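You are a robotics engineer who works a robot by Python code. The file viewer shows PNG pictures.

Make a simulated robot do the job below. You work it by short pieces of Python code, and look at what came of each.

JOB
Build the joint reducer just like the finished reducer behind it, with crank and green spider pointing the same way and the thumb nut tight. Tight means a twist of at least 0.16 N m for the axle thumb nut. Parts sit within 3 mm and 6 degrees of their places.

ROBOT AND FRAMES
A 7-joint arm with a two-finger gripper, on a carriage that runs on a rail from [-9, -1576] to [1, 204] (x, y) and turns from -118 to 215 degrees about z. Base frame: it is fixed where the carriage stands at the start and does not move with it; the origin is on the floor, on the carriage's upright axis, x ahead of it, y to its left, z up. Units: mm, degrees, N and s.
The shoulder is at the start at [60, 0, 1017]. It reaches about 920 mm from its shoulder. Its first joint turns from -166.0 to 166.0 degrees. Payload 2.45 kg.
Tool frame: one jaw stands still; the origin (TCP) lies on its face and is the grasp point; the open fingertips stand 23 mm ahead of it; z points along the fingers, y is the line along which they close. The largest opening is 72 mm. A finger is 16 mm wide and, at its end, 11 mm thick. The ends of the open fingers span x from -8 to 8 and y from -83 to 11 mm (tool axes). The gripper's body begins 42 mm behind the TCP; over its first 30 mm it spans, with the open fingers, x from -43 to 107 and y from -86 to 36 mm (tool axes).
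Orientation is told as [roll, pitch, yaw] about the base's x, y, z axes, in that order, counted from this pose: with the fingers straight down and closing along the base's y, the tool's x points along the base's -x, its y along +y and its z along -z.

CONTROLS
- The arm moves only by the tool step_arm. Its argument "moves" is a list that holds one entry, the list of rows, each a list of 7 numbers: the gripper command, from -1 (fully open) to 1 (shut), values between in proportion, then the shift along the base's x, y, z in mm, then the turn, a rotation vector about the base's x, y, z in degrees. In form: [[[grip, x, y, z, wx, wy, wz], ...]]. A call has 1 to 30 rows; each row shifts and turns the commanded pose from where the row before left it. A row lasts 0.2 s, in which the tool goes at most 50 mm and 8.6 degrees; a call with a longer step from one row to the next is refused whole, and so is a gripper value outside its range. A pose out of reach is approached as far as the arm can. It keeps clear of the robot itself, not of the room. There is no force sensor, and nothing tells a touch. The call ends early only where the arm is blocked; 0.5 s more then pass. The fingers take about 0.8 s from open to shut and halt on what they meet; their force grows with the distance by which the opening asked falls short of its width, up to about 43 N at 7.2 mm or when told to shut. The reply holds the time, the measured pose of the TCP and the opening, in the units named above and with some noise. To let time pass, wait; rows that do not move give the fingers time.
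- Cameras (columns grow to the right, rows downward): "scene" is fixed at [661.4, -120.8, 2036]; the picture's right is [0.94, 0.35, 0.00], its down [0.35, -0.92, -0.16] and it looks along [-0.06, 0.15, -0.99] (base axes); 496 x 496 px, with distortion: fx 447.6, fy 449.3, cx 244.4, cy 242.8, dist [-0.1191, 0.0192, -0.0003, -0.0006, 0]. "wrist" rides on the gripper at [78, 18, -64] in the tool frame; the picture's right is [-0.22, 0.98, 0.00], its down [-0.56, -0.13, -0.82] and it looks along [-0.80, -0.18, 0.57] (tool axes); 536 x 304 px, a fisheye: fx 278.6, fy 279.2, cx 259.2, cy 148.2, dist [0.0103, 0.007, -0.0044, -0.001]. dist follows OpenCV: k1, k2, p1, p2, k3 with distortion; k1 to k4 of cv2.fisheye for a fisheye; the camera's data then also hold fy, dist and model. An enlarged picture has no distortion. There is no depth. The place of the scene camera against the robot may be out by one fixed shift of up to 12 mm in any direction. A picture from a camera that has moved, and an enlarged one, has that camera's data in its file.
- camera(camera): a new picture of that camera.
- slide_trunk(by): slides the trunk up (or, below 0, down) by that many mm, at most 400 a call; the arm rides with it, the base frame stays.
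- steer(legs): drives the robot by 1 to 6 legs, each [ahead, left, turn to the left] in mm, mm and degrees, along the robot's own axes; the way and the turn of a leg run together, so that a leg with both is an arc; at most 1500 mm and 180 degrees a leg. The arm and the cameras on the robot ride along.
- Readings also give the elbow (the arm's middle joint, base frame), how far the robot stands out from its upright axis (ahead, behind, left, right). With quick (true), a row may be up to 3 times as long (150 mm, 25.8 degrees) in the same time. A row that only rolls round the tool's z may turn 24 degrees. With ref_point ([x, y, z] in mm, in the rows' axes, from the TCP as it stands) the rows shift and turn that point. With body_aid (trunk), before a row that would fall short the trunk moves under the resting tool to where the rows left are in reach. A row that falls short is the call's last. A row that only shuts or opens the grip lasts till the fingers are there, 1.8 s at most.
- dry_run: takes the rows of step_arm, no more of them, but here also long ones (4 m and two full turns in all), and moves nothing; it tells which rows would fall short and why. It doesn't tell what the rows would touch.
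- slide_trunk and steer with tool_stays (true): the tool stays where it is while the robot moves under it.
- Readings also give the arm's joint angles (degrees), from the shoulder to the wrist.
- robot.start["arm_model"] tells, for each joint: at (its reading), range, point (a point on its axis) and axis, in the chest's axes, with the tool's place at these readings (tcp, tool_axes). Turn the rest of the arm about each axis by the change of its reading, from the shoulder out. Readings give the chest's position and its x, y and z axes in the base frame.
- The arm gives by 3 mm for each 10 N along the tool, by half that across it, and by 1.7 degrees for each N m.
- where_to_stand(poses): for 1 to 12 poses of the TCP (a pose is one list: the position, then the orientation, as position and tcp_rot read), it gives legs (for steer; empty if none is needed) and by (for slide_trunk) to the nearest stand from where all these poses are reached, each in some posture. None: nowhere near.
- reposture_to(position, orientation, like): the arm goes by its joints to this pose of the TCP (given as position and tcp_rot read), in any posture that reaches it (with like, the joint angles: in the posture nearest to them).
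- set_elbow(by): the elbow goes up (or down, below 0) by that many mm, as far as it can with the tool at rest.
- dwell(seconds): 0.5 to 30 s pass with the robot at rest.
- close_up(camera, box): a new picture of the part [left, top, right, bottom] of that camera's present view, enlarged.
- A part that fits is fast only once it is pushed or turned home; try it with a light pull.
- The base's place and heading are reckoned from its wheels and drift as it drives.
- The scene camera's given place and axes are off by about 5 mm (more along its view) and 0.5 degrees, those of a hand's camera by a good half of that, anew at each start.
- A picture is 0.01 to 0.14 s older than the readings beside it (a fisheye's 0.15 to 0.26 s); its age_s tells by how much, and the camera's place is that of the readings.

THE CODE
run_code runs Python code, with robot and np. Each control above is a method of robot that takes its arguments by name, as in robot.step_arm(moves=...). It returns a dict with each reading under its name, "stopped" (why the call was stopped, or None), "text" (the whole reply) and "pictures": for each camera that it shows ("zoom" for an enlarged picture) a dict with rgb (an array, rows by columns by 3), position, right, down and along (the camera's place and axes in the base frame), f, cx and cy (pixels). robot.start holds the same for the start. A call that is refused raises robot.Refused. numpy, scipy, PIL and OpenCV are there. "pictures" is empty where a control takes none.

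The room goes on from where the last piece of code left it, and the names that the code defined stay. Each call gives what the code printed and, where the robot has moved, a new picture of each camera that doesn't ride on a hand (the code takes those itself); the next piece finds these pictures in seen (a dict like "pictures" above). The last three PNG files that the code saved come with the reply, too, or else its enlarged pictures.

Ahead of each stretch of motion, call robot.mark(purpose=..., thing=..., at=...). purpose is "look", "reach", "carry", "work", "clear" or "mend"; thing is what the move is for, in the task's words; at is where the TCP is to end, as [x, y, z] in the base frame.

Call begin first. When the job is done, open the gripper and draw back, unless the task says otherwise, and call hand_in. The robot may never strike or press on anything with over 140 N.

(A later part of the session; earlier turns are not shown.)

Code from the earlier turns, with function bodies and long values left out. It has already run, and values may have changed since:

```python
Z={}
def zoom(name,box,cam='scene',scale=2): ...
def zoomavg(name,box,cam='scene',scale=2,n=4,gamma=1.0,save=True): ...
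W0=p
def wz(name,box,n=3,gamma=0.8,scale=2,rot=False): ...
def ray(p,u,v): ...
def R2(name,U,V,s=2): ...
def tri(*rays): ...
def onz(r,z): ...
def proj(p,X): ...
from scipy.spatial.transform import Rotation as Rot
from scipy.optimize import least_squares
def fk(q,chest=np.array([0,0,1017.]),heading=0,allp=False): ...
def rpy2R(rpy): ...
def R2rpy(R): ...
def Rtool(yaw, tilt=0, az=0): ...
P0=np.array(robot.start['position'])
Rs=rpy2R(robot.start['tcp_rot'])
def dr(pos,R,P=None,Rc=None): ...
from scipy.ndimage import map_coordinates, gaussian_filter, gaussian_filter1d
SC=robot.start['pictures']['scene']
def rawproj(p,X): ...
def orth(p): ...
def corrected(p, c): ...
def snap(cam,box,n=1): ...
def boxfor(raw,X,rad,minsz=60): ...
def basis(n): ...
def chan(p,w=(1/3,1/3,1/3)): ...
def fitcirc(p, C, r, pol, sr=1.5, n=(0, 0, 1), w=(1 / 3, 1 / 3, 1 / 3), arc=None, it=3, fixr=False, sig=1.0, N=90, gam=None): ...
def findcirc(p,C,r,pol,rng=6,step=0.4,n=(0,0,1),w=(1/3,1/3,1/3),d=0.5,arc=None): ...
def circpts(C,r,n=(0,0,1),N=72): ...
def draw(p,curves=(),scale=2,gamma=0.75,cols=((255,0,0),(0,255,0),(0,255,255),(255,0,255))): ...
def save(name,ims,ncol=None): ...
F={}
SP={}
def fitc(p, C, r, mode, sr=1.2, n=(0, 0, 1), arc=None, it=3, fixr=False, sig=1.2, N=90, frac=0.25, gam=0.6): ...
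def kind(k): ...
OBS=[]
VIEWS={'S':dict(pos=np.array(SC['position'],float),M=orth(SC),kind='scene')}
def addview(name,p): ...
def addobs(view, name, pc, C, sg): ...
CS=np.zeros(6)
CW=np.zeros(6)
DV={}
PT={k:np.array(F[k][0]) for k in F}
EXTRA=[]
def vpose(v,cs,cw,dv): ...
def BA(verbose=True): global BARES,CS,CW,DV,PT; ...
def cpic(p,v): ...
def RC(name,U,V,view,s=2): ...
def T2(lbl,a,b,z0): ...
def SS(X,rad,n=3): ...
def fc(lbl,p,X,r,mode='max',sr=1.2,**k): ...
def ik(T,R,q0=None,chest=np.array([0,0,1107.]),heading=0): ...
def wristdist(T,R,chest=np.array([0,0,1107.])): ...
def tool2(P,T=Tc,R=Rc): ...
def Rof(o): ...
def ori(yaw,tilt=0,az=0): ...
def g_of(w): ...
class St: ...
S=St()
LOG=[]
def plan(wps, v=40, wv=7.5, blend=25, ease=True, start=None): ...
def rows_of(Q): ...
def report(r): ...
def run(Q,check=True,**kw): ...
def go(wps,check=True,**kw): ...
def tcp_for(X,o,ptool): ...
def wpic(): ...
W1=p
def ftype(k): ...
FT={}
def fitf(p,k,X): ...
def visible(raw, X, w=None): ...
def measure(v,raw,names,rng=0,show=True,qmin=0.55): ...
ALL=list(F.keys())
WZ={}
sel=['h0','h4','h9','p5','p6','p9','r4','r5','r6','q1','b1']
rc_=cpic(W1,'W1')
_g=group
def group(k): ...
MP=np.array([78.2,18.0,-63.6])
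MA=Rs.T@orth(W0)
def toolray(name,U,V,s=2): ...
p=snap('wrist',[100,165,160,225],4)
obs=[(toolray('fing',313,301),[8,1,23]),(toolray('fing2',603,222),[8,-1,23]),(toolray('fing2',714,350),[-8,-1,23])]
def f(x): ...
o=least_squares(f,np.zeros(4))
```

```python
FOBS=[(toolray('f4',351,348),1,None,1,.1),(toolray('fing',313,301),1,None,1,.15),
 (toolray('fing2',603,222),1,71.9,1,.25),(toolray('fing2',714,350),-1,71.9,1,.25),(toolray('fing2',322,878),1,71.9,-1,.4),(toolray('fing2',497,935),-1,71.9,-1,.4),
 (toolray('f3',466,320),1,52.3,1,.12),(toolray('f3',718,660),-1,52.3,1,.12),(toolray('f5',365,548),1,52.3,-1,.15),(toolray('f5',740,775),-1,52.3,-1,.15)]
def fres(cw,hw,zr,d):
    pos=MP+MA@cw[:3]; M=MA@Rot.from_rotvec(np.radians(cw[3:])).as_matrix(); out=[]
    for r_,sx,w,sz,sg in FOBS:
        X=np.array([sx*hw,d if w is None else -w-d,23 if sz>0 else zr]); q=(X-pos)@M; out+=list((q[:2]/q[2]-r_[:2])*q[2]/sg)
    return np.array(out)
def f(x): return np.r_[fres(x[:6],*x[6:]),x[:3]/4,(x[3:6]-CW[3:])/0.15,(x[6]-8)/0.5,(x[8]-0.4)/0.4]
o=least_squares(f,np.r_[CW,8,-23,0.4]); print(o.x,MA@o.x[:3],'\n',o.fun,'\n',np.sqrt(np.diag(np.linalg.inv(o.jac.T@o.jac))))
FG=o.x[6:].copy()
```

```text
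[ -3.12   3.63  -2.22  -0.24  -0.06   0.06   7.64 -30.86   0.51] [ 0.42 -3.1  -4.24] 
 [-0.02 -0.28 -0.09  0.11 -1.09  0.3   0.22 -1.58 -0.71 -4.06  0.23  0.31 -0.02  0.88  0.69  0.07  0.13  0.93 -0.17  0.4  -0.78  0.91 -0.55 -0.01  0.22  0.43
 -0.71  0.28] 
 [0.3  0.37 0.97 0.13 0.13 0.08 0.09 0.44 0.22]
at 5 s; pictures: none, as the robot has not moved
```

```python
EXTRA[:]=[lambda cs,cw,dv,P,ni: fres(cw,*FG)*0.7]
BA()
def addman(k,sname,suv,wname,wuv,sg=0.2):
    X,e=tri(RC(sname,*suv,'S'),RC(wname,*wuv,'W0')); PT[k]=X; return X
FT.update({'cam':(4.75,'out',1),'yel':(17.0,'out',1),'nut':(4.0,'out',1),'crh':(12.05,'out',1),'knob':(5.5,'max',-1),'wh':(11.8,'out',1)})
addman('cam','cam',(601,376),'w_pins',(563,971)); addman('yel','small',(336,696),'w_ref',(733,347)); addman('nut','small',(128,619),'w_ref',(672,236))
addman('crh','crankz',(447,282),'w_ref',(357,303)); addman('knob','crankz',(324,829),'w_ref',(100,436))
PT['wh']=onz(RC('small',860,602,'S'),PT['h0'][2]-18.7-6+14.3)
SCc=cpic(SC,'S')
def smeasure(k,X=None,add=True):
    X=PT[k] if X is None else X; r,mode,pol=ftype(k); p=SS(X,r+8); C,rr,e,q=fitf(p,k,X); print(k,C,'r %.2f q %.2f'%(rr,q))
    if add: OBS[:]=[o for o in OBS if not(o[0]=='S' and o[1]==k)]; addobs('S',k,p,C,0.08); PT[k]=C
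    return C
for k in ['cam','yel','nut','crh','knob','wh']: smeasure(k)
for k,(n,uv) in {'cam':('w_pins',(563,971)),'yel':('w_ref',(733,347)),'nut':('w_ref',(672,236)),'knob':('w_ref',(100,436))}.items():
    d=toolray(n,*uv); OBS.append(('W0',k,d/np.linalg.norm(d),0.35))
PT['b2'][2]=PT['b1'][2]-6; PT['b2']=onz(ray(cpic(SP['b2'],'S'),*proj(SP['b2'],F['b2'][0])),PT['b2'][2]); WZ.pop(('W1','b2'))
measure('W1',W1,['yel','nut','crh','wh','b2','b1'],rng=2,qmin=0.4); BA()
for k in ['cam','yel','nut','crh','knob','wh','b1','b2','b3']+['p%d'%i for i in range(1,11)]: print(k,PT[k],'rel %.1f'%(PT[k][2]-PT['h0'][2]),'dist %.0f az %.0f'%(np.hypot(PT[k][0]-60,PT[k][1]),np.degrees(np.arctan2(PT[k][1],PT[k][0]-60))))
```

```text
CS [-4.07  2.59 23.31 -0.28 -0.29  0.17] [1.24 1.17 1.4  0.06 0.06 0.1 ] shift [ -4.23  -0.33 -23.42]
CW [-3.1   3.55 -2.27 -0.25 -0.05 -0.01] [0.24 0.19 0.23 0.08 0.11 0.08]
S 43 med 0.04 max 0.18 q2 None
W0 30 med 0.13 max 0.38 s0 [-0.21  0.09 -0.1   0.01 -0.01  0.02]
W1 20 med 0.07 max 0.24 q1 [ 0.23 -0.09  0.18  0.01  0.07  0.05]
{'ax': (1077.8, 0.7), 'b': (1032.1, 0.7), 'b2': (1028.2, 50.0), 'h': (1020.5, 0.7), 'p': (1042.1, 0.7), 'pT': (1036.3, 0.7), 'r': (1015.4, 0.7), 's': (1022.2, 0.7), 't': (1016.1, 0.7)} ax [ 633.62   -9.89 1077.83] [0.67 0.68]
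cam [ 802.67  327.84 1041.19] r 4.87 q 0.71
yel [ 804.96   10.71 1013.45] r 16.88 q 1.00
nut [ 754.38   10.29 1017.35] r 4.03 q 1.00
crh [ 770.3   -69.44 1012.51] r 11.98 q 0.99
knob [ 774.52 -131.15 1037.43] r 5.47 q 1.00
wh [ 912.48   74.3  1010.1 ] r 11.71 q 0.73
yel d1.1 r16.89 q0.68; nut d0.1 r3.98 q0.69; crh d0.5 r11.86 q0.50; wh d0.8 r11.83 q0.41; b2 d0.4 r6.22 q0.61; b1 d0.3 r6.51 q0.48
CS [-3.79  2.6  23.4  -0.28 -0.3   0.18] [1.2  1.15 1.39 0.06 0.06 0.1 ] shift [ -3.97  -0.23 -23.51]
CW [-3.11  3.55 -2.29 -0.26 -0.05 -0.01] [0.24 0.19 0.23 0.08 0.11 0.08]
S 49 med 0.04 max 0.18 q2 None
W0 34 med 0.14 max 0.51 cam [-0.24  0.08 -0.18  0.02 -0.02  0.01]
W1 26 med 0.07 max 0.23 q1 [ 0.26 -0.08  0.28  0.03  0.07  0.05]
{'ax': (1077.9, 0.7), 'b': (1032.1, 0.7), 'b2': (1026.6, 0.7), 'cam': (1041.5, 0.9), 'crh': (1012.3, 0.7), 'h': (1020.5, 0.7), 'knob': (1037.5, 0.8), 'nut': (1017.4, 0.7), 'p': (1042.2, 0.7), 'pT': (1036.4, 0.7), 'r': (1015.5, 0.7), 's': (1022.3, 0.7), 't': (1016.2, 0.7), 'wh': (1009.8, 0.7), 'yel': (1014.2, 0.7)} ax [ 633.66   -9.83 1077.87] [0.67 0.68]
cam [ 802.69  327.66 1041.5 ] rel 20.9 dist 812 az 24
yel [ 804.85   10.64 1014.19] rel -6.4 dist 745 az 1
nut [ 754.4    10.33 1017.37] rel -3.2 dist 694 az 1
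crh [ 770.29  -69.39 1012.33] rel -8.2 dist 714 az -6
knob [ 774.52 -131.09 1037.52] rel 17.0 dist 726 az -10
wh [ 912.54   74.35 1009.75] rel -10.8 dist 856 az 5
b1 [ 776.02   95.44 1032.1 ] rel 11.6 dist 722 az 8
b2 [ 847.45   92.56 1026.55] rel 6.0 dist 793 az 7
b3 [ 587.34 -100.27 1032.1 ] rel 11.6 dist 537 az -11
p1 [ 576.87  292.48 1036.35] rel 15.8 dist 594 az 30
p2 [ 614.79  301.27 1036.35] rel 15.8 dist 631 az 29
p3 [ 668.47  277.97 1036.35] rel 15.8 dist 669 az 25
p4 [ 733.48  320.47 1036.35] rel 15.8 dist 746 az 25
p5 [ 752.64  182.29 1042.19] rel 21.6 dist 716 az 15
p6 [ 796.26  136.13 1042.19] rel 21.6 dist 749 az 10
p7 [ 644.37   95.73 1042.19] rel 21.6 dist 592 az 9
p8 [ 677.25   96.59 1042.19] rel 21.6 dist 625 az 9
p9 [ 711.1    89.34 1042.19] rel 21.6 dist 657 az 8
p10 [ 812.33   85.94 1042.19] rel 21.6 dist 757 az 7
at 5 s; pictures: feat.png
```

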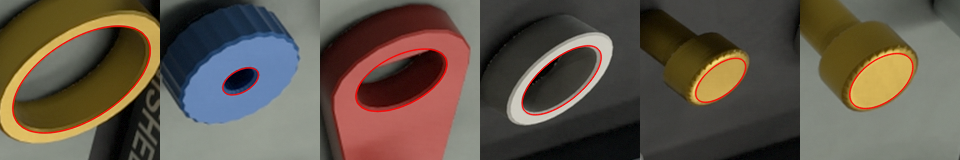

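```python
o_cam=ori(24-180,32,24); R=Rof(o_cam)
Tg=tcp_for(PT['cam']-[0,0,12],o_cam,[0,-10.85,10]); Th=Tg-45*R[:,2]+3*R[:,1]
print(Tg,Th,wristdist(Tg,R),wristdist(Th,R))
robot.mark(purpose='reach',thing='eccentric cam shaft',at=[float(x) for x in Tg])
go([(Th+[-25,-10,40],ori(-150,29,24),40),(Th,o_cam,36,20)],v=35,wv=8)
W2=wpic(); save('w',draw(W2)); addview('W2',W2); VIEWS['W2']['tcp']=S.Pm.copy()
```

```text
[ 802.26  315.6  1037.98] [ 781.7   303.16 1076.14] 715.4159300171249 697.530905838423
t 8.2 pos [ 782.3  303.2 1074. ] err [ 0.6   0.04 -2.14] rot err [-0.12  0.06 -0.05] w 35.8 q [-31.1, 59.8, -23.4, 48.3, 15.4, 51.1, 151.5] chest [-0.5, 0.3, 1104.3] 
mount [ 78.03  18.86 -62.83] [-0.03  0.05 -0.09] age 0.206
at 8 s; pictures: scene, w.png
```

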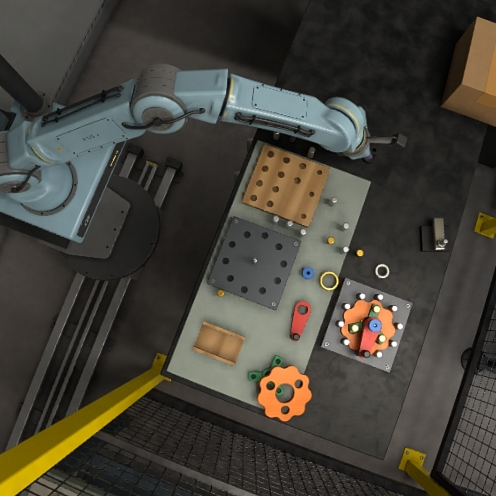

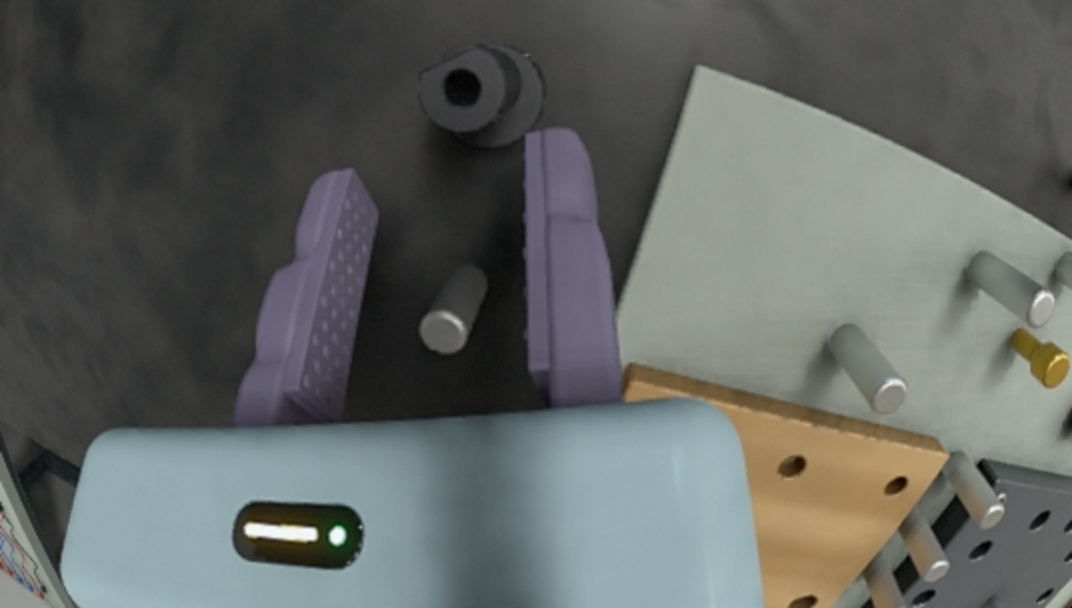

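```python
def visible(raw,X):
    u,v=rawproj(raw,X)[0]
    if not(10<u<526 and 8<v<296): return False
    if 258<u<316 and v>60: return False
    if 25<u<385 and v>194: return False
    return True
N2=['cam','p4','p5','p6','b1','q1','q2','r8','h1','h2','h3','h0','p9','p8']
measure('W2',W2,N2,rng=6,qmin=0.45); BA()
measure('W2',W2,N2,qmin=0.45); BA()
print(PT['cam'],PT['p4'])
p=cpic(snap('wrist',boxfor(cpic(W2,'W2'),PT['cam']-[0,0,10],25,60),4),'W2'); Z['cam2']=p
save('a',draw(p,[circpts(PT['cam'],4.75),circpts(PT['cam'],10.7)],gamma=0.55))
```

```text
cam d2.2 r4.99 q1.00; Xp4 d3.5 r5.68 q0.32; p5 d4.5 r5.09 q0.92; p6 d4.6 r4.99 q0.93; q1 d4.2 r5.56 q1.00; q2 d4.5 r5.53 q0.92; h1 d6.4 r7.73 q0.71; h0 d6.6 r7.71 q0.71; p9 d5.6 r5.33 q0.60; p8 d5.7 r5.48 q0.68
CS [-2.46  3.67 20.7  -0.29 -0.33  0.14] [1.08 1.05 1.06 0.05 0.05 0.08] shift [ -2.2   -1.16 -21.02]
CW [-3.17  3.62 -2.41 -0.23 -0.    0.01] [0.2  0.17 0.21 0.07 0.08 0.07]
S 49 med 0.04 max 0.27 q2 None
W0 34 med 0.14 max 0.68 cam [-0.58 -0.1  -0.22 -0.02 -0.03  0.01]
W1 26 med 0.07 max 0.18 t0 [ 1.13  0.27 -0.37  0.05  0.09  0.08]
W2 9 med 0.10 max 0.17 p5 [-0.54 -0.17  0.68 -0.03 -0.03 -0.08]
{'ax': (1076.5, 0.5), 'b': (1030.6, 0.5), 'b2': (1025.0, 0.5), 'cam': (1040.6, 0.7), 'crh': (1010.6, 0.5), 'h': (1018.9, 0.5), 'knob': (1035.9, 0.7), 'nut': (1015.7, 0.5), 'p': (1040.7, 0.5), 'pT': (1034.9, 0.5), 'r': (1013.9, 0.5), 's': (1020.6, 0.5), 't': (1014.5, 0.5), 'wh': (1008.2, 0.5), 'yel': (1012.6, 0.5)} ax [ 634.95  -10.57 1076.46] [0.48 0.46]
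cam d0.1 r5.05 q1.00; p4 d0.2 r5.63 q0.84; p5 d0.2 r5.19 q0.91; p6 d0.1 r5.09 q0.93; q1 d0.1 r5.64 q1.00; q2 d0.2 r5.62 q0.92; h1 d0.1 r7.88 q0.69; h0 d0.1 r7.87 q0.67; p9 d0.3 r5.60 q0.53; p8 d0.3 r5.62 q0.60
CS [-2.52  3.7  20.69 -0.29 -0.33  0.14] [1.07 1.05 1.05 0.05 0.05 0.08] shift [ -2.24  -1.21 -21.02]
CW [-3.16  3.65 -2.41 -0.22 -0.01  0.01] [0.2  0.17 0.21 0.07 0.08 0.07]
S 49 med 0.05 max 0.27 q2 None
W0 34 med 0.15 max 0.67 cam [-0.6  -0.1  -0.26 -0.02 -0.04  0.01]
W1 26 med 0.07 max 0.20 t0 [ 1.13  0.25 -0.39  0.05  0.08  0.08]
W2 10 med 0.09 max 0.19 p5 [-0.52 -0.15  0.73 -0.02 -0.05 -0.08]
{'ax': (1076.4, 0.5), 'b': (1030.5, 0.5), 'b2': (1025.0, 0.5), 'cam': (1040.4, 0.7), 'crh': (1010.5, 0.5), 'h': (1018.8, 0.5), 'knob': (1035.8, 0.7), 'nut': (1015.7, 0.5), 'p': (1040.7, 0.5), 'pT': (1034.8, 0.5), 'r': (1013.9, 0.5), 's': (1020.5, 0.5), 't': (1014.4, 0.5), 'wh': (1008.1, 0.5), 'yel': (1012.5, 0.5)} ax [ 634.95  -10.6  1076.39] [0.48 0.46]
[ 804.31  328.09 1040.44] [ 734.96  321.05 1034.78]
at 8 s; pictures: feat.png, a.png
```

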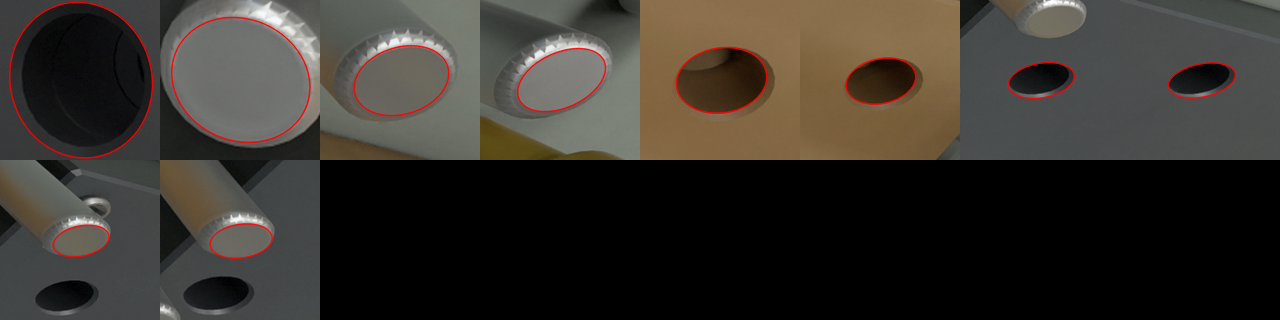

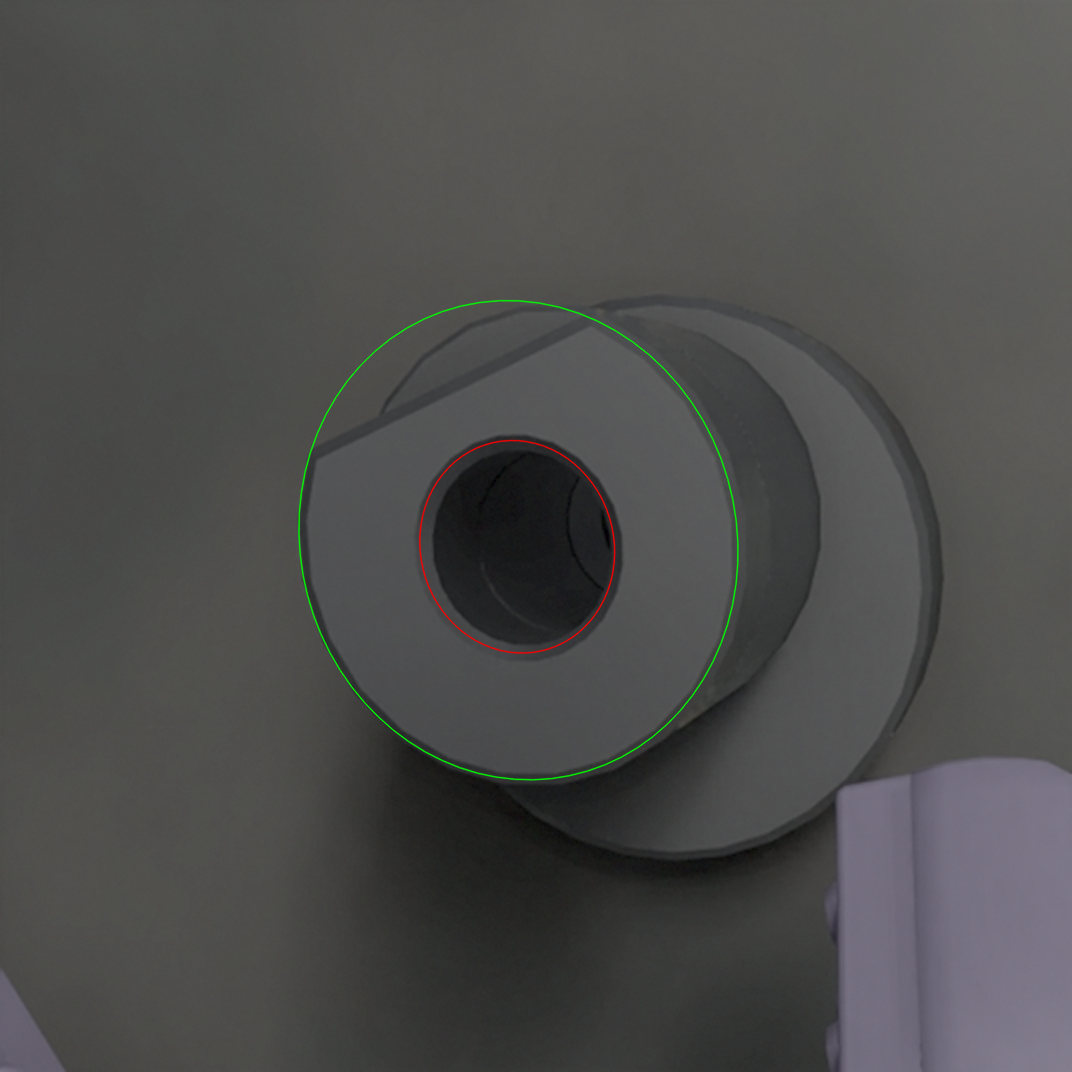

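```python
def mount():
    return MP+MA@CW[:3], MA@Rot.from_rotvec(np.radians(CW[3:])).as_matrix()
def toolpose(v):
    pos,M=vpose(v,CS,CW,DV[v]); mp,ma=mount(); R=M@ma.T; return pos-R@mp,R
for v,(Pc,oc,Pm) in {'W0':(P0,np.zeros(3),P0),'W1':LOG[2][1:4],'W2':LOG[3][1:4]}.items():
    T,R=toolpose(v); print(v,'true-cmd',T-Pc,'true-read',T-Pm,'rot-cmd',Rot.from_matrix(R@Rof(oc).T).as_rotvec(degrees=True))
def pix(p,U,V,z,s=2): return onz(ray(p,(U+.5)/s-.5,(V+.5)/s-.5),z)
def fitline(p,A,B,mode='max',sr=1.0,nrm=None,N=40,sig=1.2,up=(0,0,1)):
    A=np.array(A,float);B=np.array(B,float); G=[gaussian_filter(255*(np.maximum(p['avg'][...,c],0)/255)**0.6,sig) for c in range(3)]
    for it in range(2):
        d=(B-A)/np.linalg.norm(B-A); n=np.cross(up,d); t=np.linspace(0,1,N); s=np.linspace(-sr,sr,61)
        if mode=='left': s=s[::-1]
        X=A+(B-A)*t[:,None,None]+n*s[None,:,None]; uv=proj(p,X)
        I=np.stack([map_coordinates(g,[uv[...,1],uv[...,0]],order=1,mode='nearest') for g in G],-1)
        D=np.linalg.norm(np.gradient(gaussian_filter1d(I,1.5,axis=1),axis=1),axis=-1); pk=(D[:,1:-1]>=D[:,:-2])&(D[:,1:-1]>D[:,2:])
        j=(D[:,1:-1]*pk).argmax(1)+1 if mode=='max' else (pk&(D[:,1:-1]>0.35*np.median(D.max(1)))).argmax(1)+1
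        o=least_squares(lambda x:x[0]*(1-t)+x[1]*t-s[j],[np.median(s[j])]*2,loss='cauchy',f_scale=0.08); A=A+n*o.x[0];B=B+n*o.x[1]
    return A,B,float(np.median(np.abs(o.fun)))
def ang(d): return float(np.degrees(np.arctan2(d[1],d[0])))
z=PT['cam'][2]; p=Z['cam2']; A=pix(p,335,452,z);B=pix(p,580,337,z); print(ang(B-A))
for m in ['left','right']:
    a,b,e=fitline(p,A,B,m,sr=0.9); print(m,ang(b-a),e,np.cross(b-a,PT['cam']-a)[2]/np.linalg.norm(b-a))
ZP=PT['h0'][2]; ZM=ZP-18.7; ZT=ZM-5.9
C,r,e,q=fitc(p,PT['cam']+[-3.3,-2.3,ZT+11.4-z],15.9,'in',arc=(170,330),sr=1.2); print(C-PT['cam'],r,q,ang(PT['cam']-C))
print(fitc(p,PT['cam'],10.5,'in',arc=(100,330),sr=1.0), 'plate ang',ang(PT['h2']-PT['h7']))
```

```text
W0 true-cmd [-0.75  0.9  -1.4 ] true-read [-0.75  0.9  -1.4 ] rot-cmd [-0.02 -0.04  0.01]
W1 true-cmd [2.86 3.03 0.69] true-read [ 0.76  0.13 -1.41] rot-cmd [0.16 0.06 0.02]
W2 true-cmd [ 0.8  -0.91 -2.2 ] true-read [ 0.19 -0.95 -0.06] rot-cmd [-0.18 -0.07 -0.07]
-54.485754304867726
left -53.72076470410563 0.005112042458114106 -7.855099423012167
right -53.752883677198376 0.0 -7.320914851362223
[ -3.35  -2.36 -34.87] 15.463256248205544 0.9666666666666667 35.157302441296544
(array([ 804.25,  328.  , 1040.44]), np.float64(10.351314464652454), 0.020339981132137197, 1.0) plate ang 89.67074180208972
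at 8 s; pictures: none, as the robot has not moved
```

```python
RCAM=10.85
T,Rt=toolpose('W2'); off=T-S.P; R=Rof(o_cam)
Tg=tcp_for(PT['cam']-[0,0,12],o_cam,[0,-RCAM-1.2,10])
go([(Tg-off,o_cam,32)],v=14)
NV=[2]
def look(names,rng=3,show=False,ba=True,qmin=0.45,pic=True):
    NV[0]+=1; v='W%d'%NV[0]; raw=robot.camera(camera='wrist')['pictures']['wrist']; addview(v,raw); VIEWS[v]['tcp']=S.Pm.copy(); RAW[v]=raw; S.v=v; S.raw=raw
    if pic: save('w',draw(raw))
    DV[v]=np.zeros(6)
    if names:
        measure(v,raw,names,rng=rng,show=False,qmin=qmin); resect(v); measure(v,raw,names,show=show,qmin=qmin); resect(v,True)
    T,R=toolpose(v); S.T,S.R=T,R; S.off=T-S.P
    print(v,'true',T,'-cmd',T-S.P,'-read',T-S.Pm,'rot-cmd',Rot.from_matrix(R@Rof(S.o).T).as_rotvec(degrees=True)); HIST.append((v,S.P.copy(),S.o.copy(),S.Pm.copy(),S.last['joint angles']))
    for k in [k for k in WZ if k[0]!=v]: del WZ[k]
    return v
RAW={}; HIST=[]; PRI=[np.zeros(6),np.array([0.9,0.9,0.9,0.15,0.15,0.15])]
def resect(v,verbose=False):
    L=[o for o in OBS if o[0]==v]
    if not L: return
    P=np.array([PT[o[1]] for o in L]); d=np.array([o[2] for o in L]); sg=np.array([o[3] for o in L])
    def f(x):
        pos,M=vpose(v,CS,CW,x); return np.r_[(np.cross((P-pos)@M,d)/sg[:,None]).ravel(),(x-PRI[0])/PRI[1]]
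    o=least_squares(f,DV[v],loss='soft_l1',f_scale=2); DV[v]=o.x
    if verbose: print('resect',len(L),'res',np.linalg.norm(o.fun[:-6].reshape(-1,3)*sg[:,None],axis=1),'sd',np.sqrt(np.diag(np.linalg.inv(o.jac.T@o.jac))))
FT['cam']=(5.05,'out',1)
look(['cam','p5','p6','p4','p10','b1'])
print('cam top in tool',S.R.T@(PT['cam']-[0,0,12]-S.T))
```

```text
t 9.6 pos [ 804.1  317.3 1039.7] err [0.53 1.46 0.58] rot err [-0.2   0.02 -0.01] w 32.5 q [-29.7, 67.8, -24.2, 37.0, 14.7, 54.5, 153.5] chest [-0.4, 0.3, 1104.3] 
cam d1.6 r5.08 q0.96; p5 d1.7 r5.37 q0.92
cam d0.0 r5.08 q0.96; p5 d0.4 r5.63 q0.77
resect 2 res [0.02 0.  ] sd [0.16 0.12 0.35 0.13 0.15 0.07]
W3 true [ 803.08  314.92 1039.13] -cmd [-0.49 -0.92  0.  ] -read [-1.02 -2.38 -0.57] rot-cmd [-0.13  0.11 -0.1 ]
cam top in tool [ -0.14 -11.56  12.47]
at 10 s; pictures: scene, w.png
```

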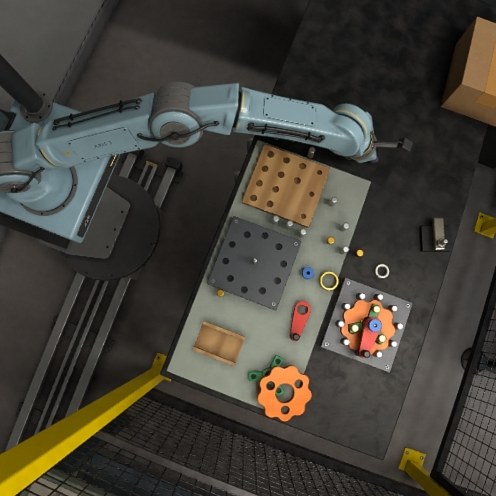

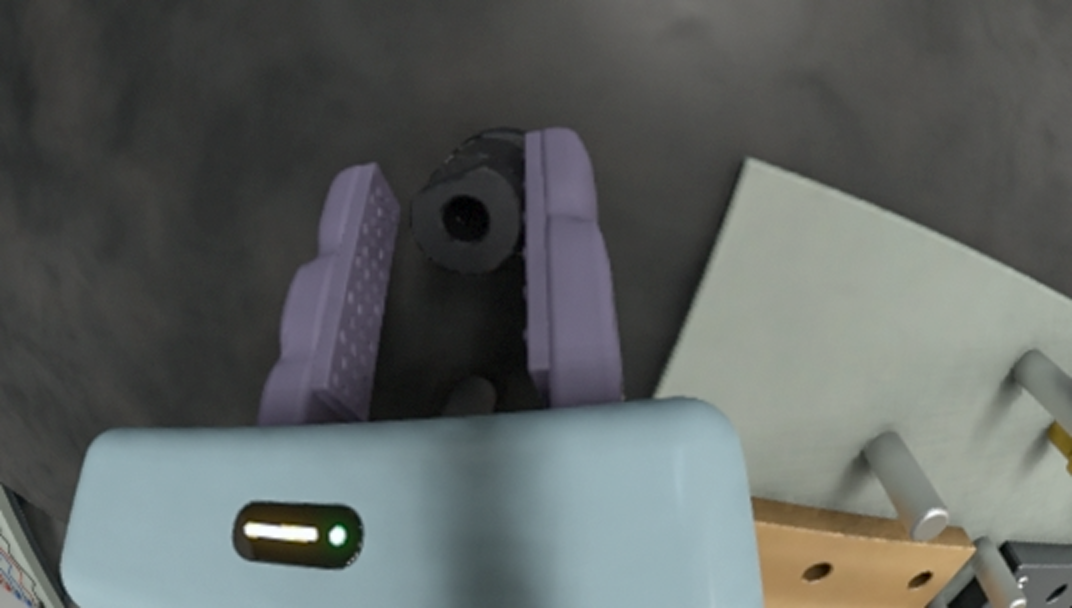

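```python
def grip(w,extra=0):
    r=robot.step_arm(moves=[[[g_of(w),0,0,0,0,0,0]]*(1+extra)]); S.w=w; report(r); return r
grip(0)
look(['p5','q1','q2'],rng=2)
def wsnap(X,rad,n=2,minsz=60): return cpic(snap('wrist',boxfor(cpic(S.raw,S.v),X,rad,minsz),n),S.v)
p=wsnap(PT['cam']-[0,0,8],22,4); Z['cam3']=p
C=findcirc(p,PT['cam'],5.05,1,rng=2); C,r,e,q=fitc(p,C,5.05,'out'); print(C-PT['cam'],r,q)
C2,r2,e,q=fitc(p,C,10.35,'in',arc=(100,330),sr=0.8); print(C2-PT['cam'],r2,q)
print('in tool',S.R.T@(C-[0,0,12]-S.T))
n=np.array([np.cos(np.radians(36.25)),np.sin(np.radians(36.25)),0]); t=np.array([-n[1],n[0],0])
a,b,e=fitline(p,C+7.4*n+5.5*t,C+7.4*n-5.5*t,'right',sr=0.8); print(ang(b-a)+90,e)
save('a',draw(p,[circpts(C,r),circpts(C2,r2),np.array([a,b]),circpts(C+[-3.35,-2.36,-34.87],15.46)],gamma=0.55))
```

```text
t 10.4 pos [ 803.8  317.5 1040.1] err [0.23 1.66 0.98] rot err [-0.12  0.06  0.05] w 21.1 q [-29.7, 67.7, -24.2, 37.1, 14.7, 54.4, 153.5] chest [-0.5, 0.3, 1104.3] 
p5 d1.3 r5.39 q0.81; q1 d2.1 r5.64 q0.96; q2 d2.0 r5.56 q0.77
p5 d0.2 r5.61 q0.78; q1 d0.1 r5.59 q0.89; q2 d0.0 r5.49 q0.76
resect 3 res [0.03 0.1  0.05] sd [0.39 0.5  0.47 0.11 0.11 0.1 ]
W4 true [ 803.36  315.05 1038.9 ] -cmd [-0.22 -0.79 -0.22] -read [-0.44 -2.45 -1.2 ] rot-cmd [-0.05  0.   -0.01]
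[-0.04 -0.22  0.  ] 5.0916010599171635 0.9666666666666667
[-0.03 -0.22  0.  ] 10.399976527957529 0.8777777777777778
in tool [ -0.4  -11.36  12.07]
36.1054765758729 0.0011065577703667981
at 10 s; pictures: scene, w.png, a.png
```

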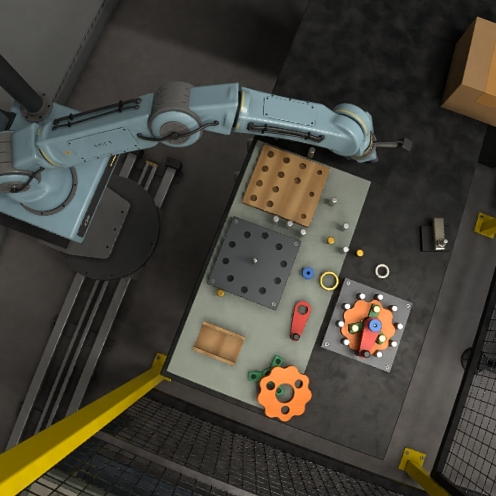

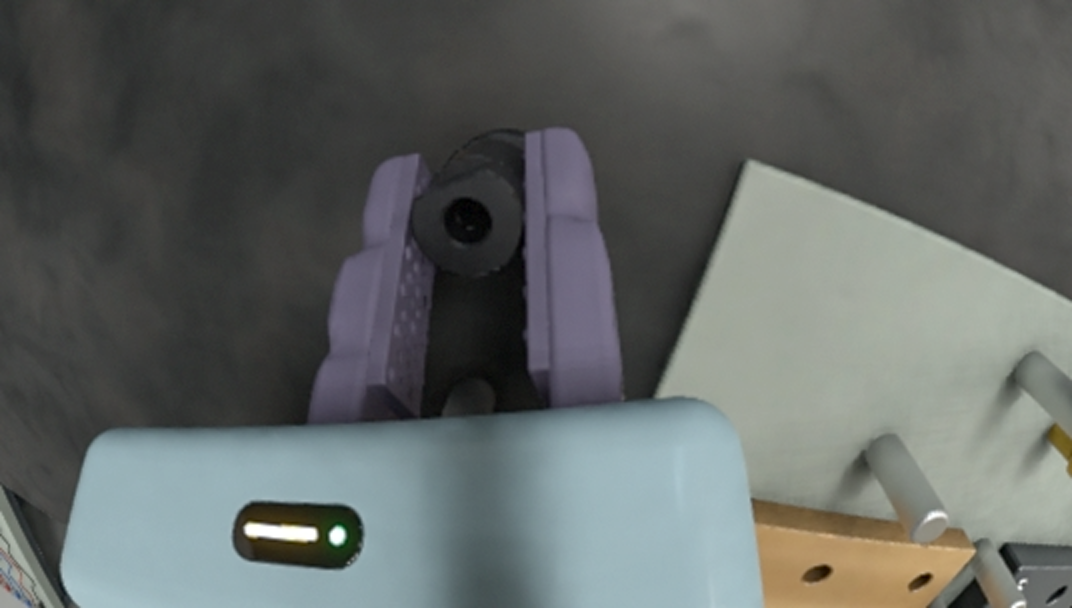

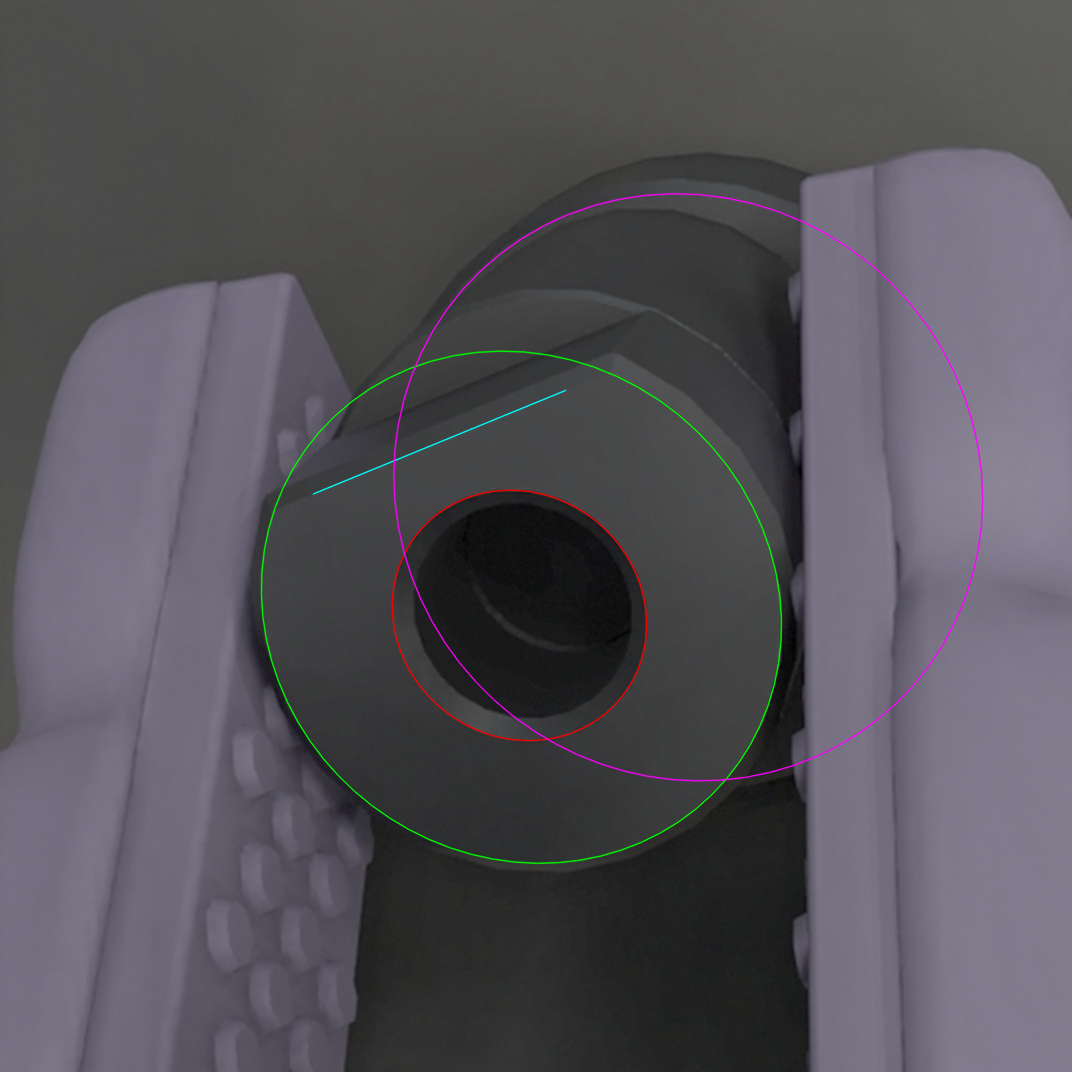

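```python
a,b,e=fitline(p,pix(p,310,492,C[2]),pix(p,590,364,C[2]),'max',sr=0.4); FLAT=ang(b-a)+90; print(FLAT,e,np.cross(b-a,C-a)[2]/np.linalg.norm(b-a))
YF=-0.7
HC=S.R.T@(C-S.T); HUP=S.R.T@np.array([0,0,1.]); HFL=S.R.T@np.array([np.cos(np.radians(36.2)),np.sin(np.radians(36.2)),0]); LCAM=C[2]-ZT; print(LCAM)
PA=ang(PT['h2']-PT['h7']); dth=PA-36.2
o_cp=ori(24-180+dth,32,24+dth); AX=PT['ax'].copy()
Tf=tcp_for([AX[0],AX[1],ZP+LCAM],o_cp,HC); Th=Tf+[0,0,AX[2]-ZP+7]
robot.mark(purpose='carry',thing='eccentric cam shaft',at=[float(x) for x in Tf])
go([(S.P+[-5,-5,70],S.o,0,25),(Th+[25,50,14],ori(24-180+dth*0.85,32,24+dth*0.85),0),(Th,o_cp,0,18)],v=38,blend=[35,25])
HN=['h%d'%i for i in range(10)]; SN=['s0','s1','s2','s3']
look(HN+SN+['ax','nut','yel'],rng=4,show=True)
```

```text
40.241183846506324 0.11311797455315677 -7.743038233563876
46.26940286257752
t 13.8 pos [ 644.   -18.2 1129.3] err [-0.72  0.76  1.2 ] rot err [-0.12 -0.06 -0.32] w 21.1 q [15.3, 36.6, 6.6, 83.1, 11.1, 73.9, 56.6] chest [0.0, 0.7, 1106.8] 
h0 d1.5 r7.94 q1.00; h3 d1.5 r7.96 q0.93; h4 d1.5 r7.95 q0.90; Xh5 d5.4 r9.95 q0.87; h6 d1.5 r7.95 q0.80; h8 d1.4 r7.93 q1.00; h9 d1.5 r7.93 q1.00; Xs0 d1.2 r4.33 q0.73; Xs1 d1.2 r4.35 q0.93; s3 d1.4 r3.63 q1.00; Xax d6.5 r2.38 q0.40
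h0 d0.0 r7.94 q1.00; h3 d0.0 r7.96 q0.93; h4 d0.0 r7.95 q0.90; Xh5 d0.0 r9.95 q0.92; h6 d0.0 r7.94 q0.80; h8 d0.1 r7.93 q1.00; h9 d0.0 r7.94 q1.00; Xs0 d0.5 r4.30 q0.89; Xs1 d0.5 r4.36 q0.94; s3 d0.1 r3.63 q1.00; Xax d0.4 r2.09 q0.39
resect 7 res [0.02 0.04 0.04 0.02 0.06 0.04 0.05] sd [0.27 0.25 0.15 0.12 0.13 0.04]
W5 true [ 644.42  -18.34 1129.54] -cmd [-0.3   0.62  1.43] -read [ 0.42 -0.14  0.24] rot-cmd [-0.1  -0.12 -0.28]
at 14 s; pictures: scene, w.png, feat.png
```

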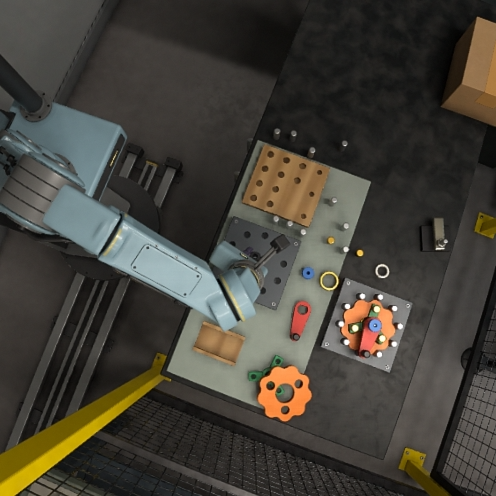

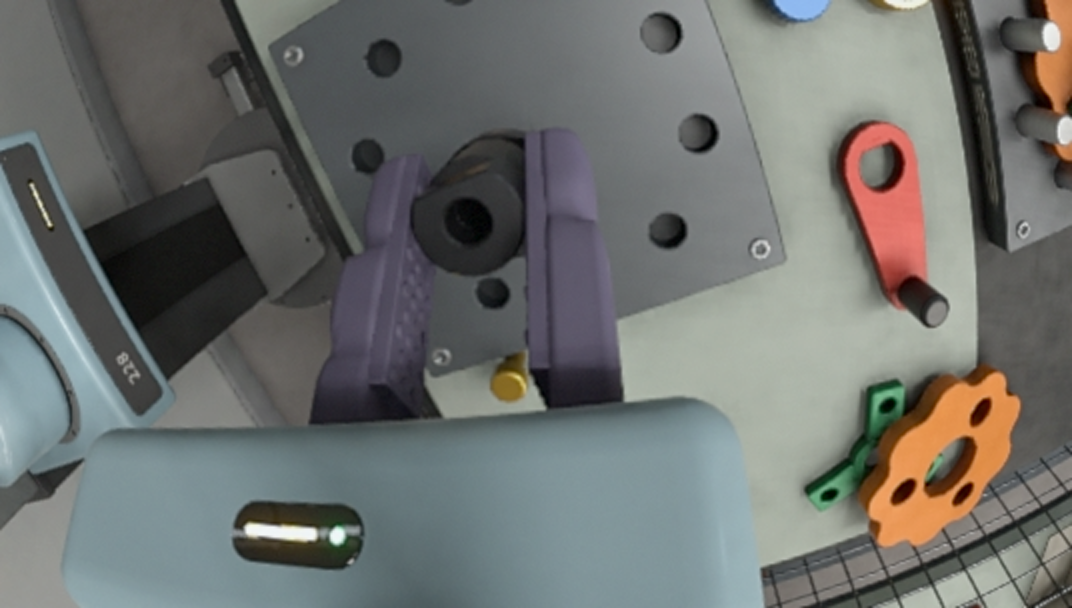

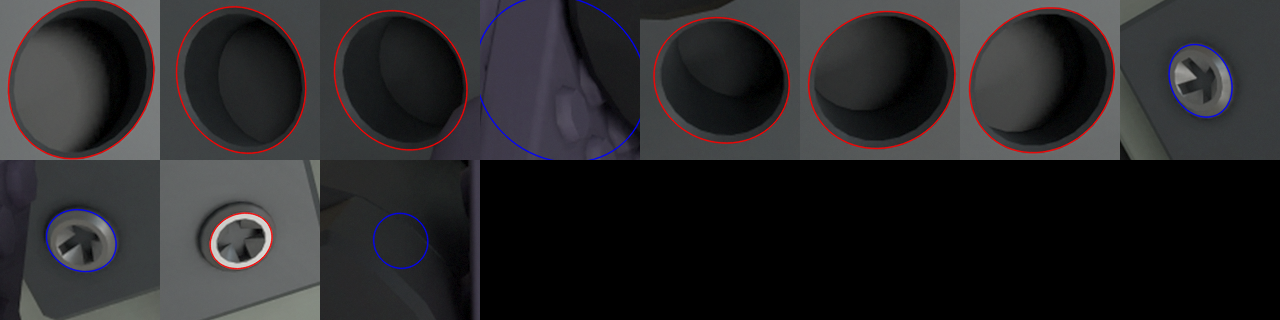

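```python
Ct=S.T+S.R@HC; p=wsnap(Ct,16,8)
C,r,e,q=fitc(p,Ct,5.08,'out',sr=0.6); print('top',C,C-Ct,r,q,'vs axle',C[:2]-AX[:2])
def stretch(p,lo=1,hi=99):
    q=dict(p); a=p['avg']; l,h=np.percentile(a,lo),np.percentile(a,hi); q['avg']=((a-l)/(h-l)*255).clip(0,255); return q
def ortho(p,C,rad,n=(0,0,1),px=800):
    a,b,n=basis(n); g=np.linspace(-rad,rad,px); X=np.asarray(C)+g[None,:,None]*a-g[:,None,None]*b; uv=proj(p,X)
    return np.stack([map_coordinates(p['avg'][...,c],[uv[...,1],uv[...,0]],order=1) for c in range(3)],-1)
im=ortho(p,C,12,px=961); l,h=np.percentile(im,2),np.percentile(im,93); im=((im-l)/(h-l)*255).clip(0,255).astype(np.uint8); save('a',im)
# disc, spider
dm={'dc':((544,632),(516,660),21.8),'dA':((390,549),(447,602),10.3),'dB':((693,531),(682,681),10.3),'dC':((549,818),(417,698),10.3),'spA':((204,446),(374,437),6.5),'spB':((466,283),(680,510),6.5)}
for k,(a,b,r) in dm.items(): addman(k,'disc',a,'w_disc',b); print(k,PT[k],PT[k][2]-ZP)
nd=np.cross(PT['dC']-PT['dA'],PT['dB']-PT['dA']); nd/=np.linalg.norm(nd); print(nd,np.degrees(np.arccos(nd[2])),ang(nd))
pd5=wsnap(PT['dc']+[-20,10,0],95,3); save('b',draw(pd5,[circpts(PT[k],dm[k][2],nd if k[0]=='d' else (0,0,1)) for k in dm]))
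```

```text
top [ 634.85  -10.03 1131.05] [ 0.16 -0.11  0.  ] 5.0969183910797575 0.9555555555555556 vs axle [-0.1   0.57]
dc [ 796.58 -254.55 1017.5 ] -1.2685119408558876
dA [ 761.23 -249.36 1024.69] 5.9154476586086275
dB [ 818.73 -225.77 1013.71] -5.057429363009646
dC [ 810.14 -288.28 1015.14] -3.6352806888405667
spA [ 720.08 -245.7  1009.75] -9.018299725556972
spB [ 759.26 -196.15 1009.63] -9.140320079365665
[ 0.19 -0.    0.98] 10.889861347002675 -1.0976358565446502
at 14 s; pictures: a.png, b.png
```

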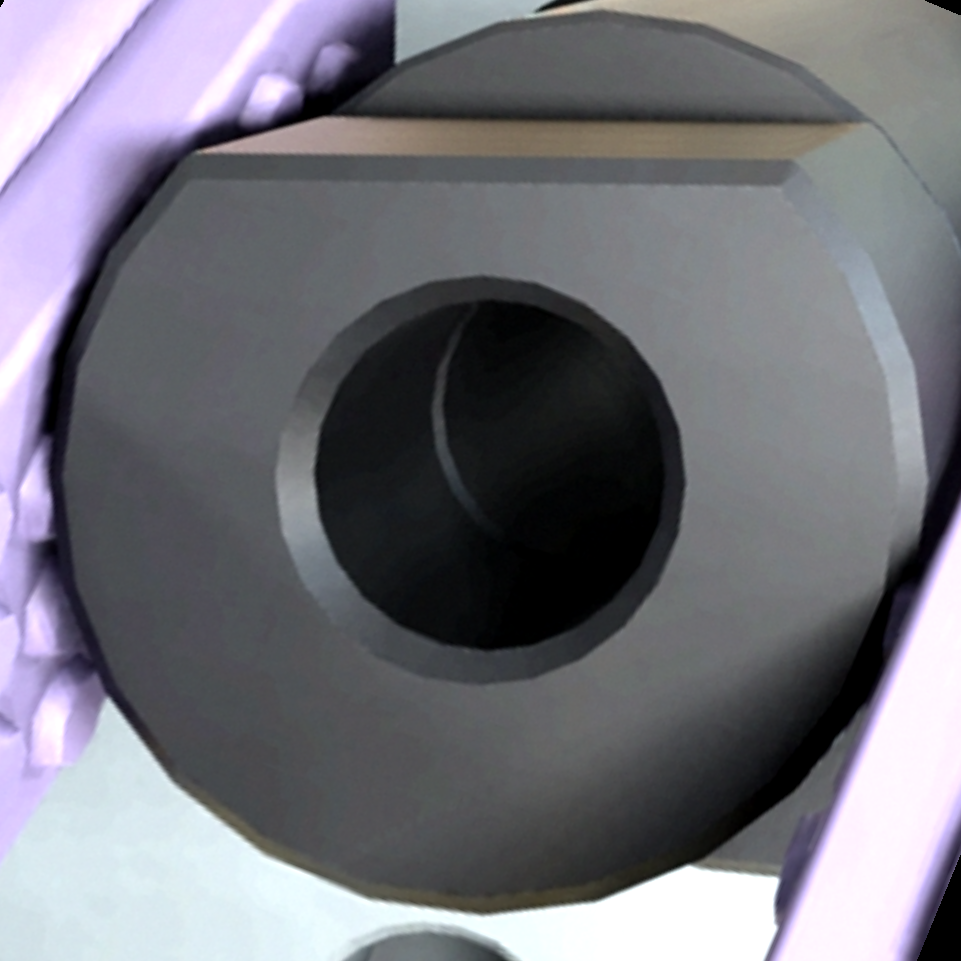

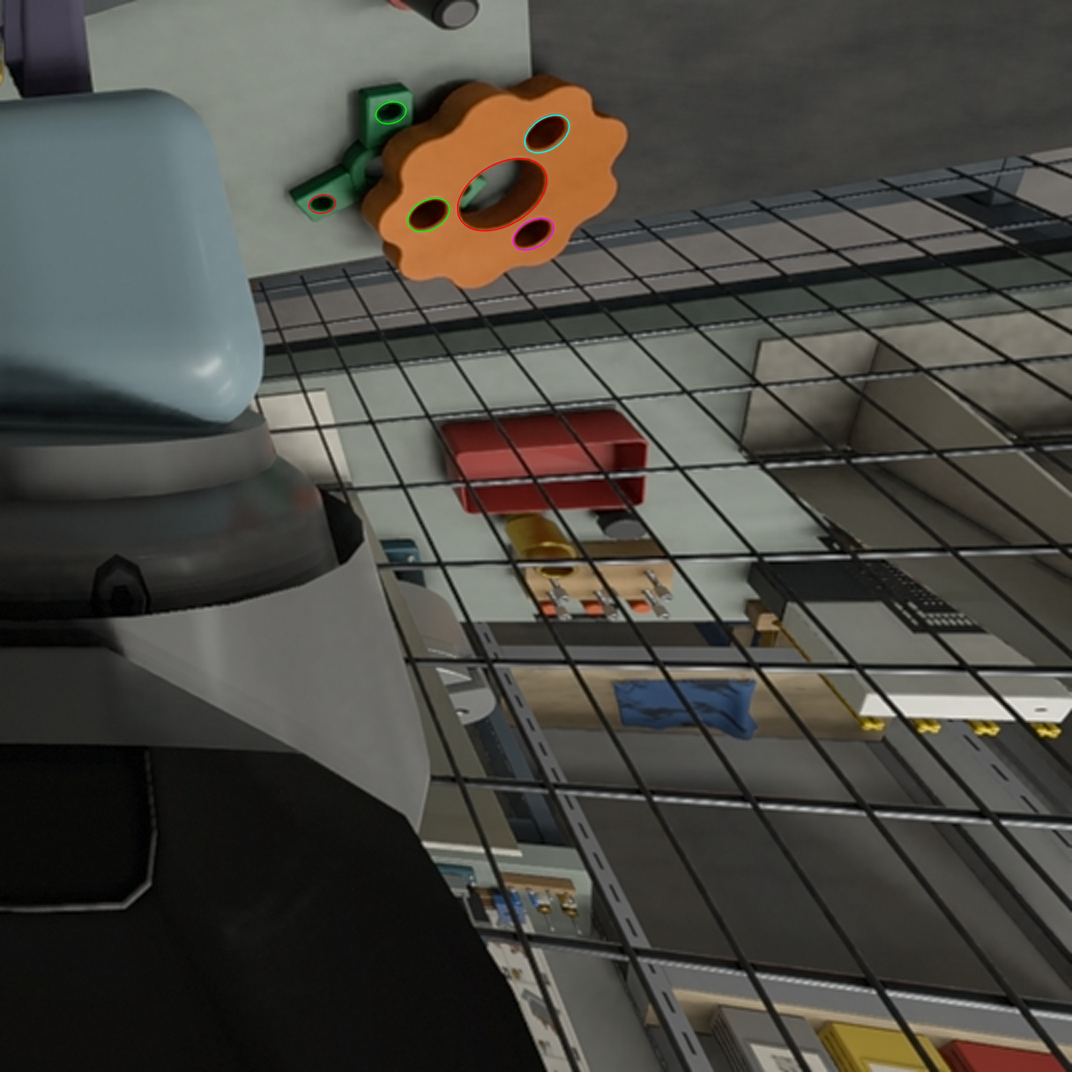

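```python
DN={'dc':21.9,'dA':10.4,'dB':10.4,'dC':10.4}
for k,r in list(DN.items())+[('spA',6.6),('spB',6.6)]:
    n=nd if k[0]=='d' else (0,0,1)
    for v in ['S',S.v]:
        p=SS(PT[k],r+8) if v=='S' else wsnap(PT[k],r+6,2,40)
        C_,rr,e,q=fitc(p,PT[k],r,'out',n=n,sr=1.2); print(k,v,C_-PT[k],round(rr,2),round(q,2)); addobs(v,k,p,C_,0.12 if v=='S' else 0.2)
    d=toolray('w_disc',*dm[k][1]); OBS.append(('W0',k,d/np.linalg.norm(d),0.4))
measure(S.v,S.raw,['crh','knob','b3'],rng=1.5,show=False)
OBS[:]=[o for o in OBS if not(o[0] in('W3','W4'))]; VIEWS.pop('W3'); VIEWS.pop('W4')
SIGV=(0.8,0.12); BA()
AX=PT['ax'].copy(); ZP=PT['h0'][2]; ZM=ZP-18.7; ZT=ZM-5.9
S.T,S.R=toolpose(S.v); S.off=S.T-S.P; Ct=S.T+S.R@HC+[0.16,-0.11,0]
d=np.array([AX[0],AX[1],ZP+LCAM+0.5])-Ct; print(d)
P1=S.P+d
go([(S.P+[d[0],d[1],-6],S.o,0,8),(P1+[0,0,8],S.o,0,14),(P1,S.o,0,6)],blend=3)
look(HN+SN,rng=2)
Ct=S.T+S.R@HC; print('cam top rel',Ct-[AX[0],AX[1],ZP+LCAM])
```

```text
dc S [ 0.28  0.08 -0.05] 21.82 0.94
dc W5 [ 0.59 -0.65 -0.12] 21.89 0.81
dA S [ 0.24  0.02 -0.05] 10.01 0.97
dA W5 [ 0.28 -0.36 -0.06] 10.01 0.94
dB S [ 0.23  0.07 -0.04] 10.02 1.0
dB W5 [ 0.12  0.19 -0.02] 9.99 0.89
dC S [ 0.08 -0.04 -0.01] 10.01 1.0
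dC W5 [ 0.15 -0.28 -0.03] 10.0 0.77
spA S [-0.09 -0.2   0.  ] 6.66 0.6
spA W5 [ 0.26 -0.15  0.  ] 6.37 0.58
spB S [0.06 0.04 0.  ] 6.29 0.82
spB W5 [-0.17 -0.04  0.  ] 6.66 0.72
crh d0.1 r12.04 q1.00; knob d0.6 r5.51 q0.74
CS [-3.29  3.5  21.29 -0.28 -0.3   0.19] [1.07 1.05 1.32 0.05 0.05 0.08] shift [ -3.06  -1.2  -21.58]
CW [-3.13  3.7  -2.34 -0.2  -0.03  0.04] [0.19 0.16 0.22 0.07 0.08 0.07]
S 55 med 0.05 max 0.26 q2 None
W0 40 med 0.16 max 0.58 cam [-0.95  0.06 -0.47 -0.01 -0.07  0.02]
W1 26 med 0.06 max 0.18 t0 [ 0.93  0.31 -0.34  0.03  0.11  0.06]
W2 10 med 0.10 max 0.17 p5 [-0.81 -0.3   0.96 -0.02 -0.05 -0.09]
W5 15 med 0.05 max 0.29 spA [ 0.86 -0.05  0.06  0.02 -0.04 -0.03]
{'ax': (1076.5, 0.6), 'b': (1030.6, 0.6), 'b2': (1025.1, 0.6), 'cam': (1040.6, 0.7), 'crh': (1010.7, 0.6), 'dA': (1024.9, 0.7), 'dB': (1013.6, 0.7), 'dC': (1015.3, 0.7), 'dc': (1017.9, 0.7), 'h': (1019.0, 0.6), 'knob': (1036.4, 0.6), 'nut': (1015.8, 0.6), 'p': (1040.8, 0.6), 'pT': (1035.0, 0.6), 'r': (1014.1, 0.6), 's': (1020.7, 0.6), 'spA': (1009.8, 0.7), 'spB': (1009.7, 0.7), 't': (1014.6, 0.6), 'wh': (1008.3, 0.6), 'yel': (1012.6, 0.6)} ax [ 634.41  -10.4  1076.52] [0.51 0.53]
[  0.01  -0.54 -65.42]
t 15.5 pos [ 643.2  -18.1 1062.6] err [-1.52  1.4  -0.08] rot err [-0.12 -0.06 -0.42] w 21.1 q [15.6, 41.3, 6.9, 87.0, 16.1, 65.1, 54.3] chest [-0.4, 0.9, 1106.9] 
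h0 d1.2 r7.87 q0.80; h3 d1.2 r7.86 q0.98; h4 d1.5 r7.87 q0.83; Xh5 d2.0 r9.92 q0.91; h6 d1.8 r7.77 q0.87; h8 d1.7 r7.90 q1.00; h9 d1.5 r7.88 q1.00; Xs0 d1.7 r4.33 q0.88; s3 d1.7 r3.59 q1.00
h0 d0.1 r7.93 q0.80; h3 d0.0 r7.93 q0.97; h4 d0.1 r7.93 q0.83; Xh5 d0.0 r9.96 q0.97; h6 d0.1 r7.82 q0.86; h8 d0.0 r7.95 q1.00; h9 d0.1 r7.93 q1.00; Xs0 d0.7 r4.37 q0.90; s3 d0.1 r3.61 q1.00
resect 7 res [0.05 0.03 0.06 0.07 0.03 0.06 0.07] sd [0.13 0.12 0.11 0.11 0.11 0.04]
W6 true [ 644.24  -18.95 1063.94] -cmd [-0.48  0.55  1.26] -read [ 1.04 -0.85  1.34] rot-cmd [-0.08 -0.03 -0.28]
cam top rel [ 0.11 -0.13  0.25]
at 15 s; pictures: scene, w.png
```

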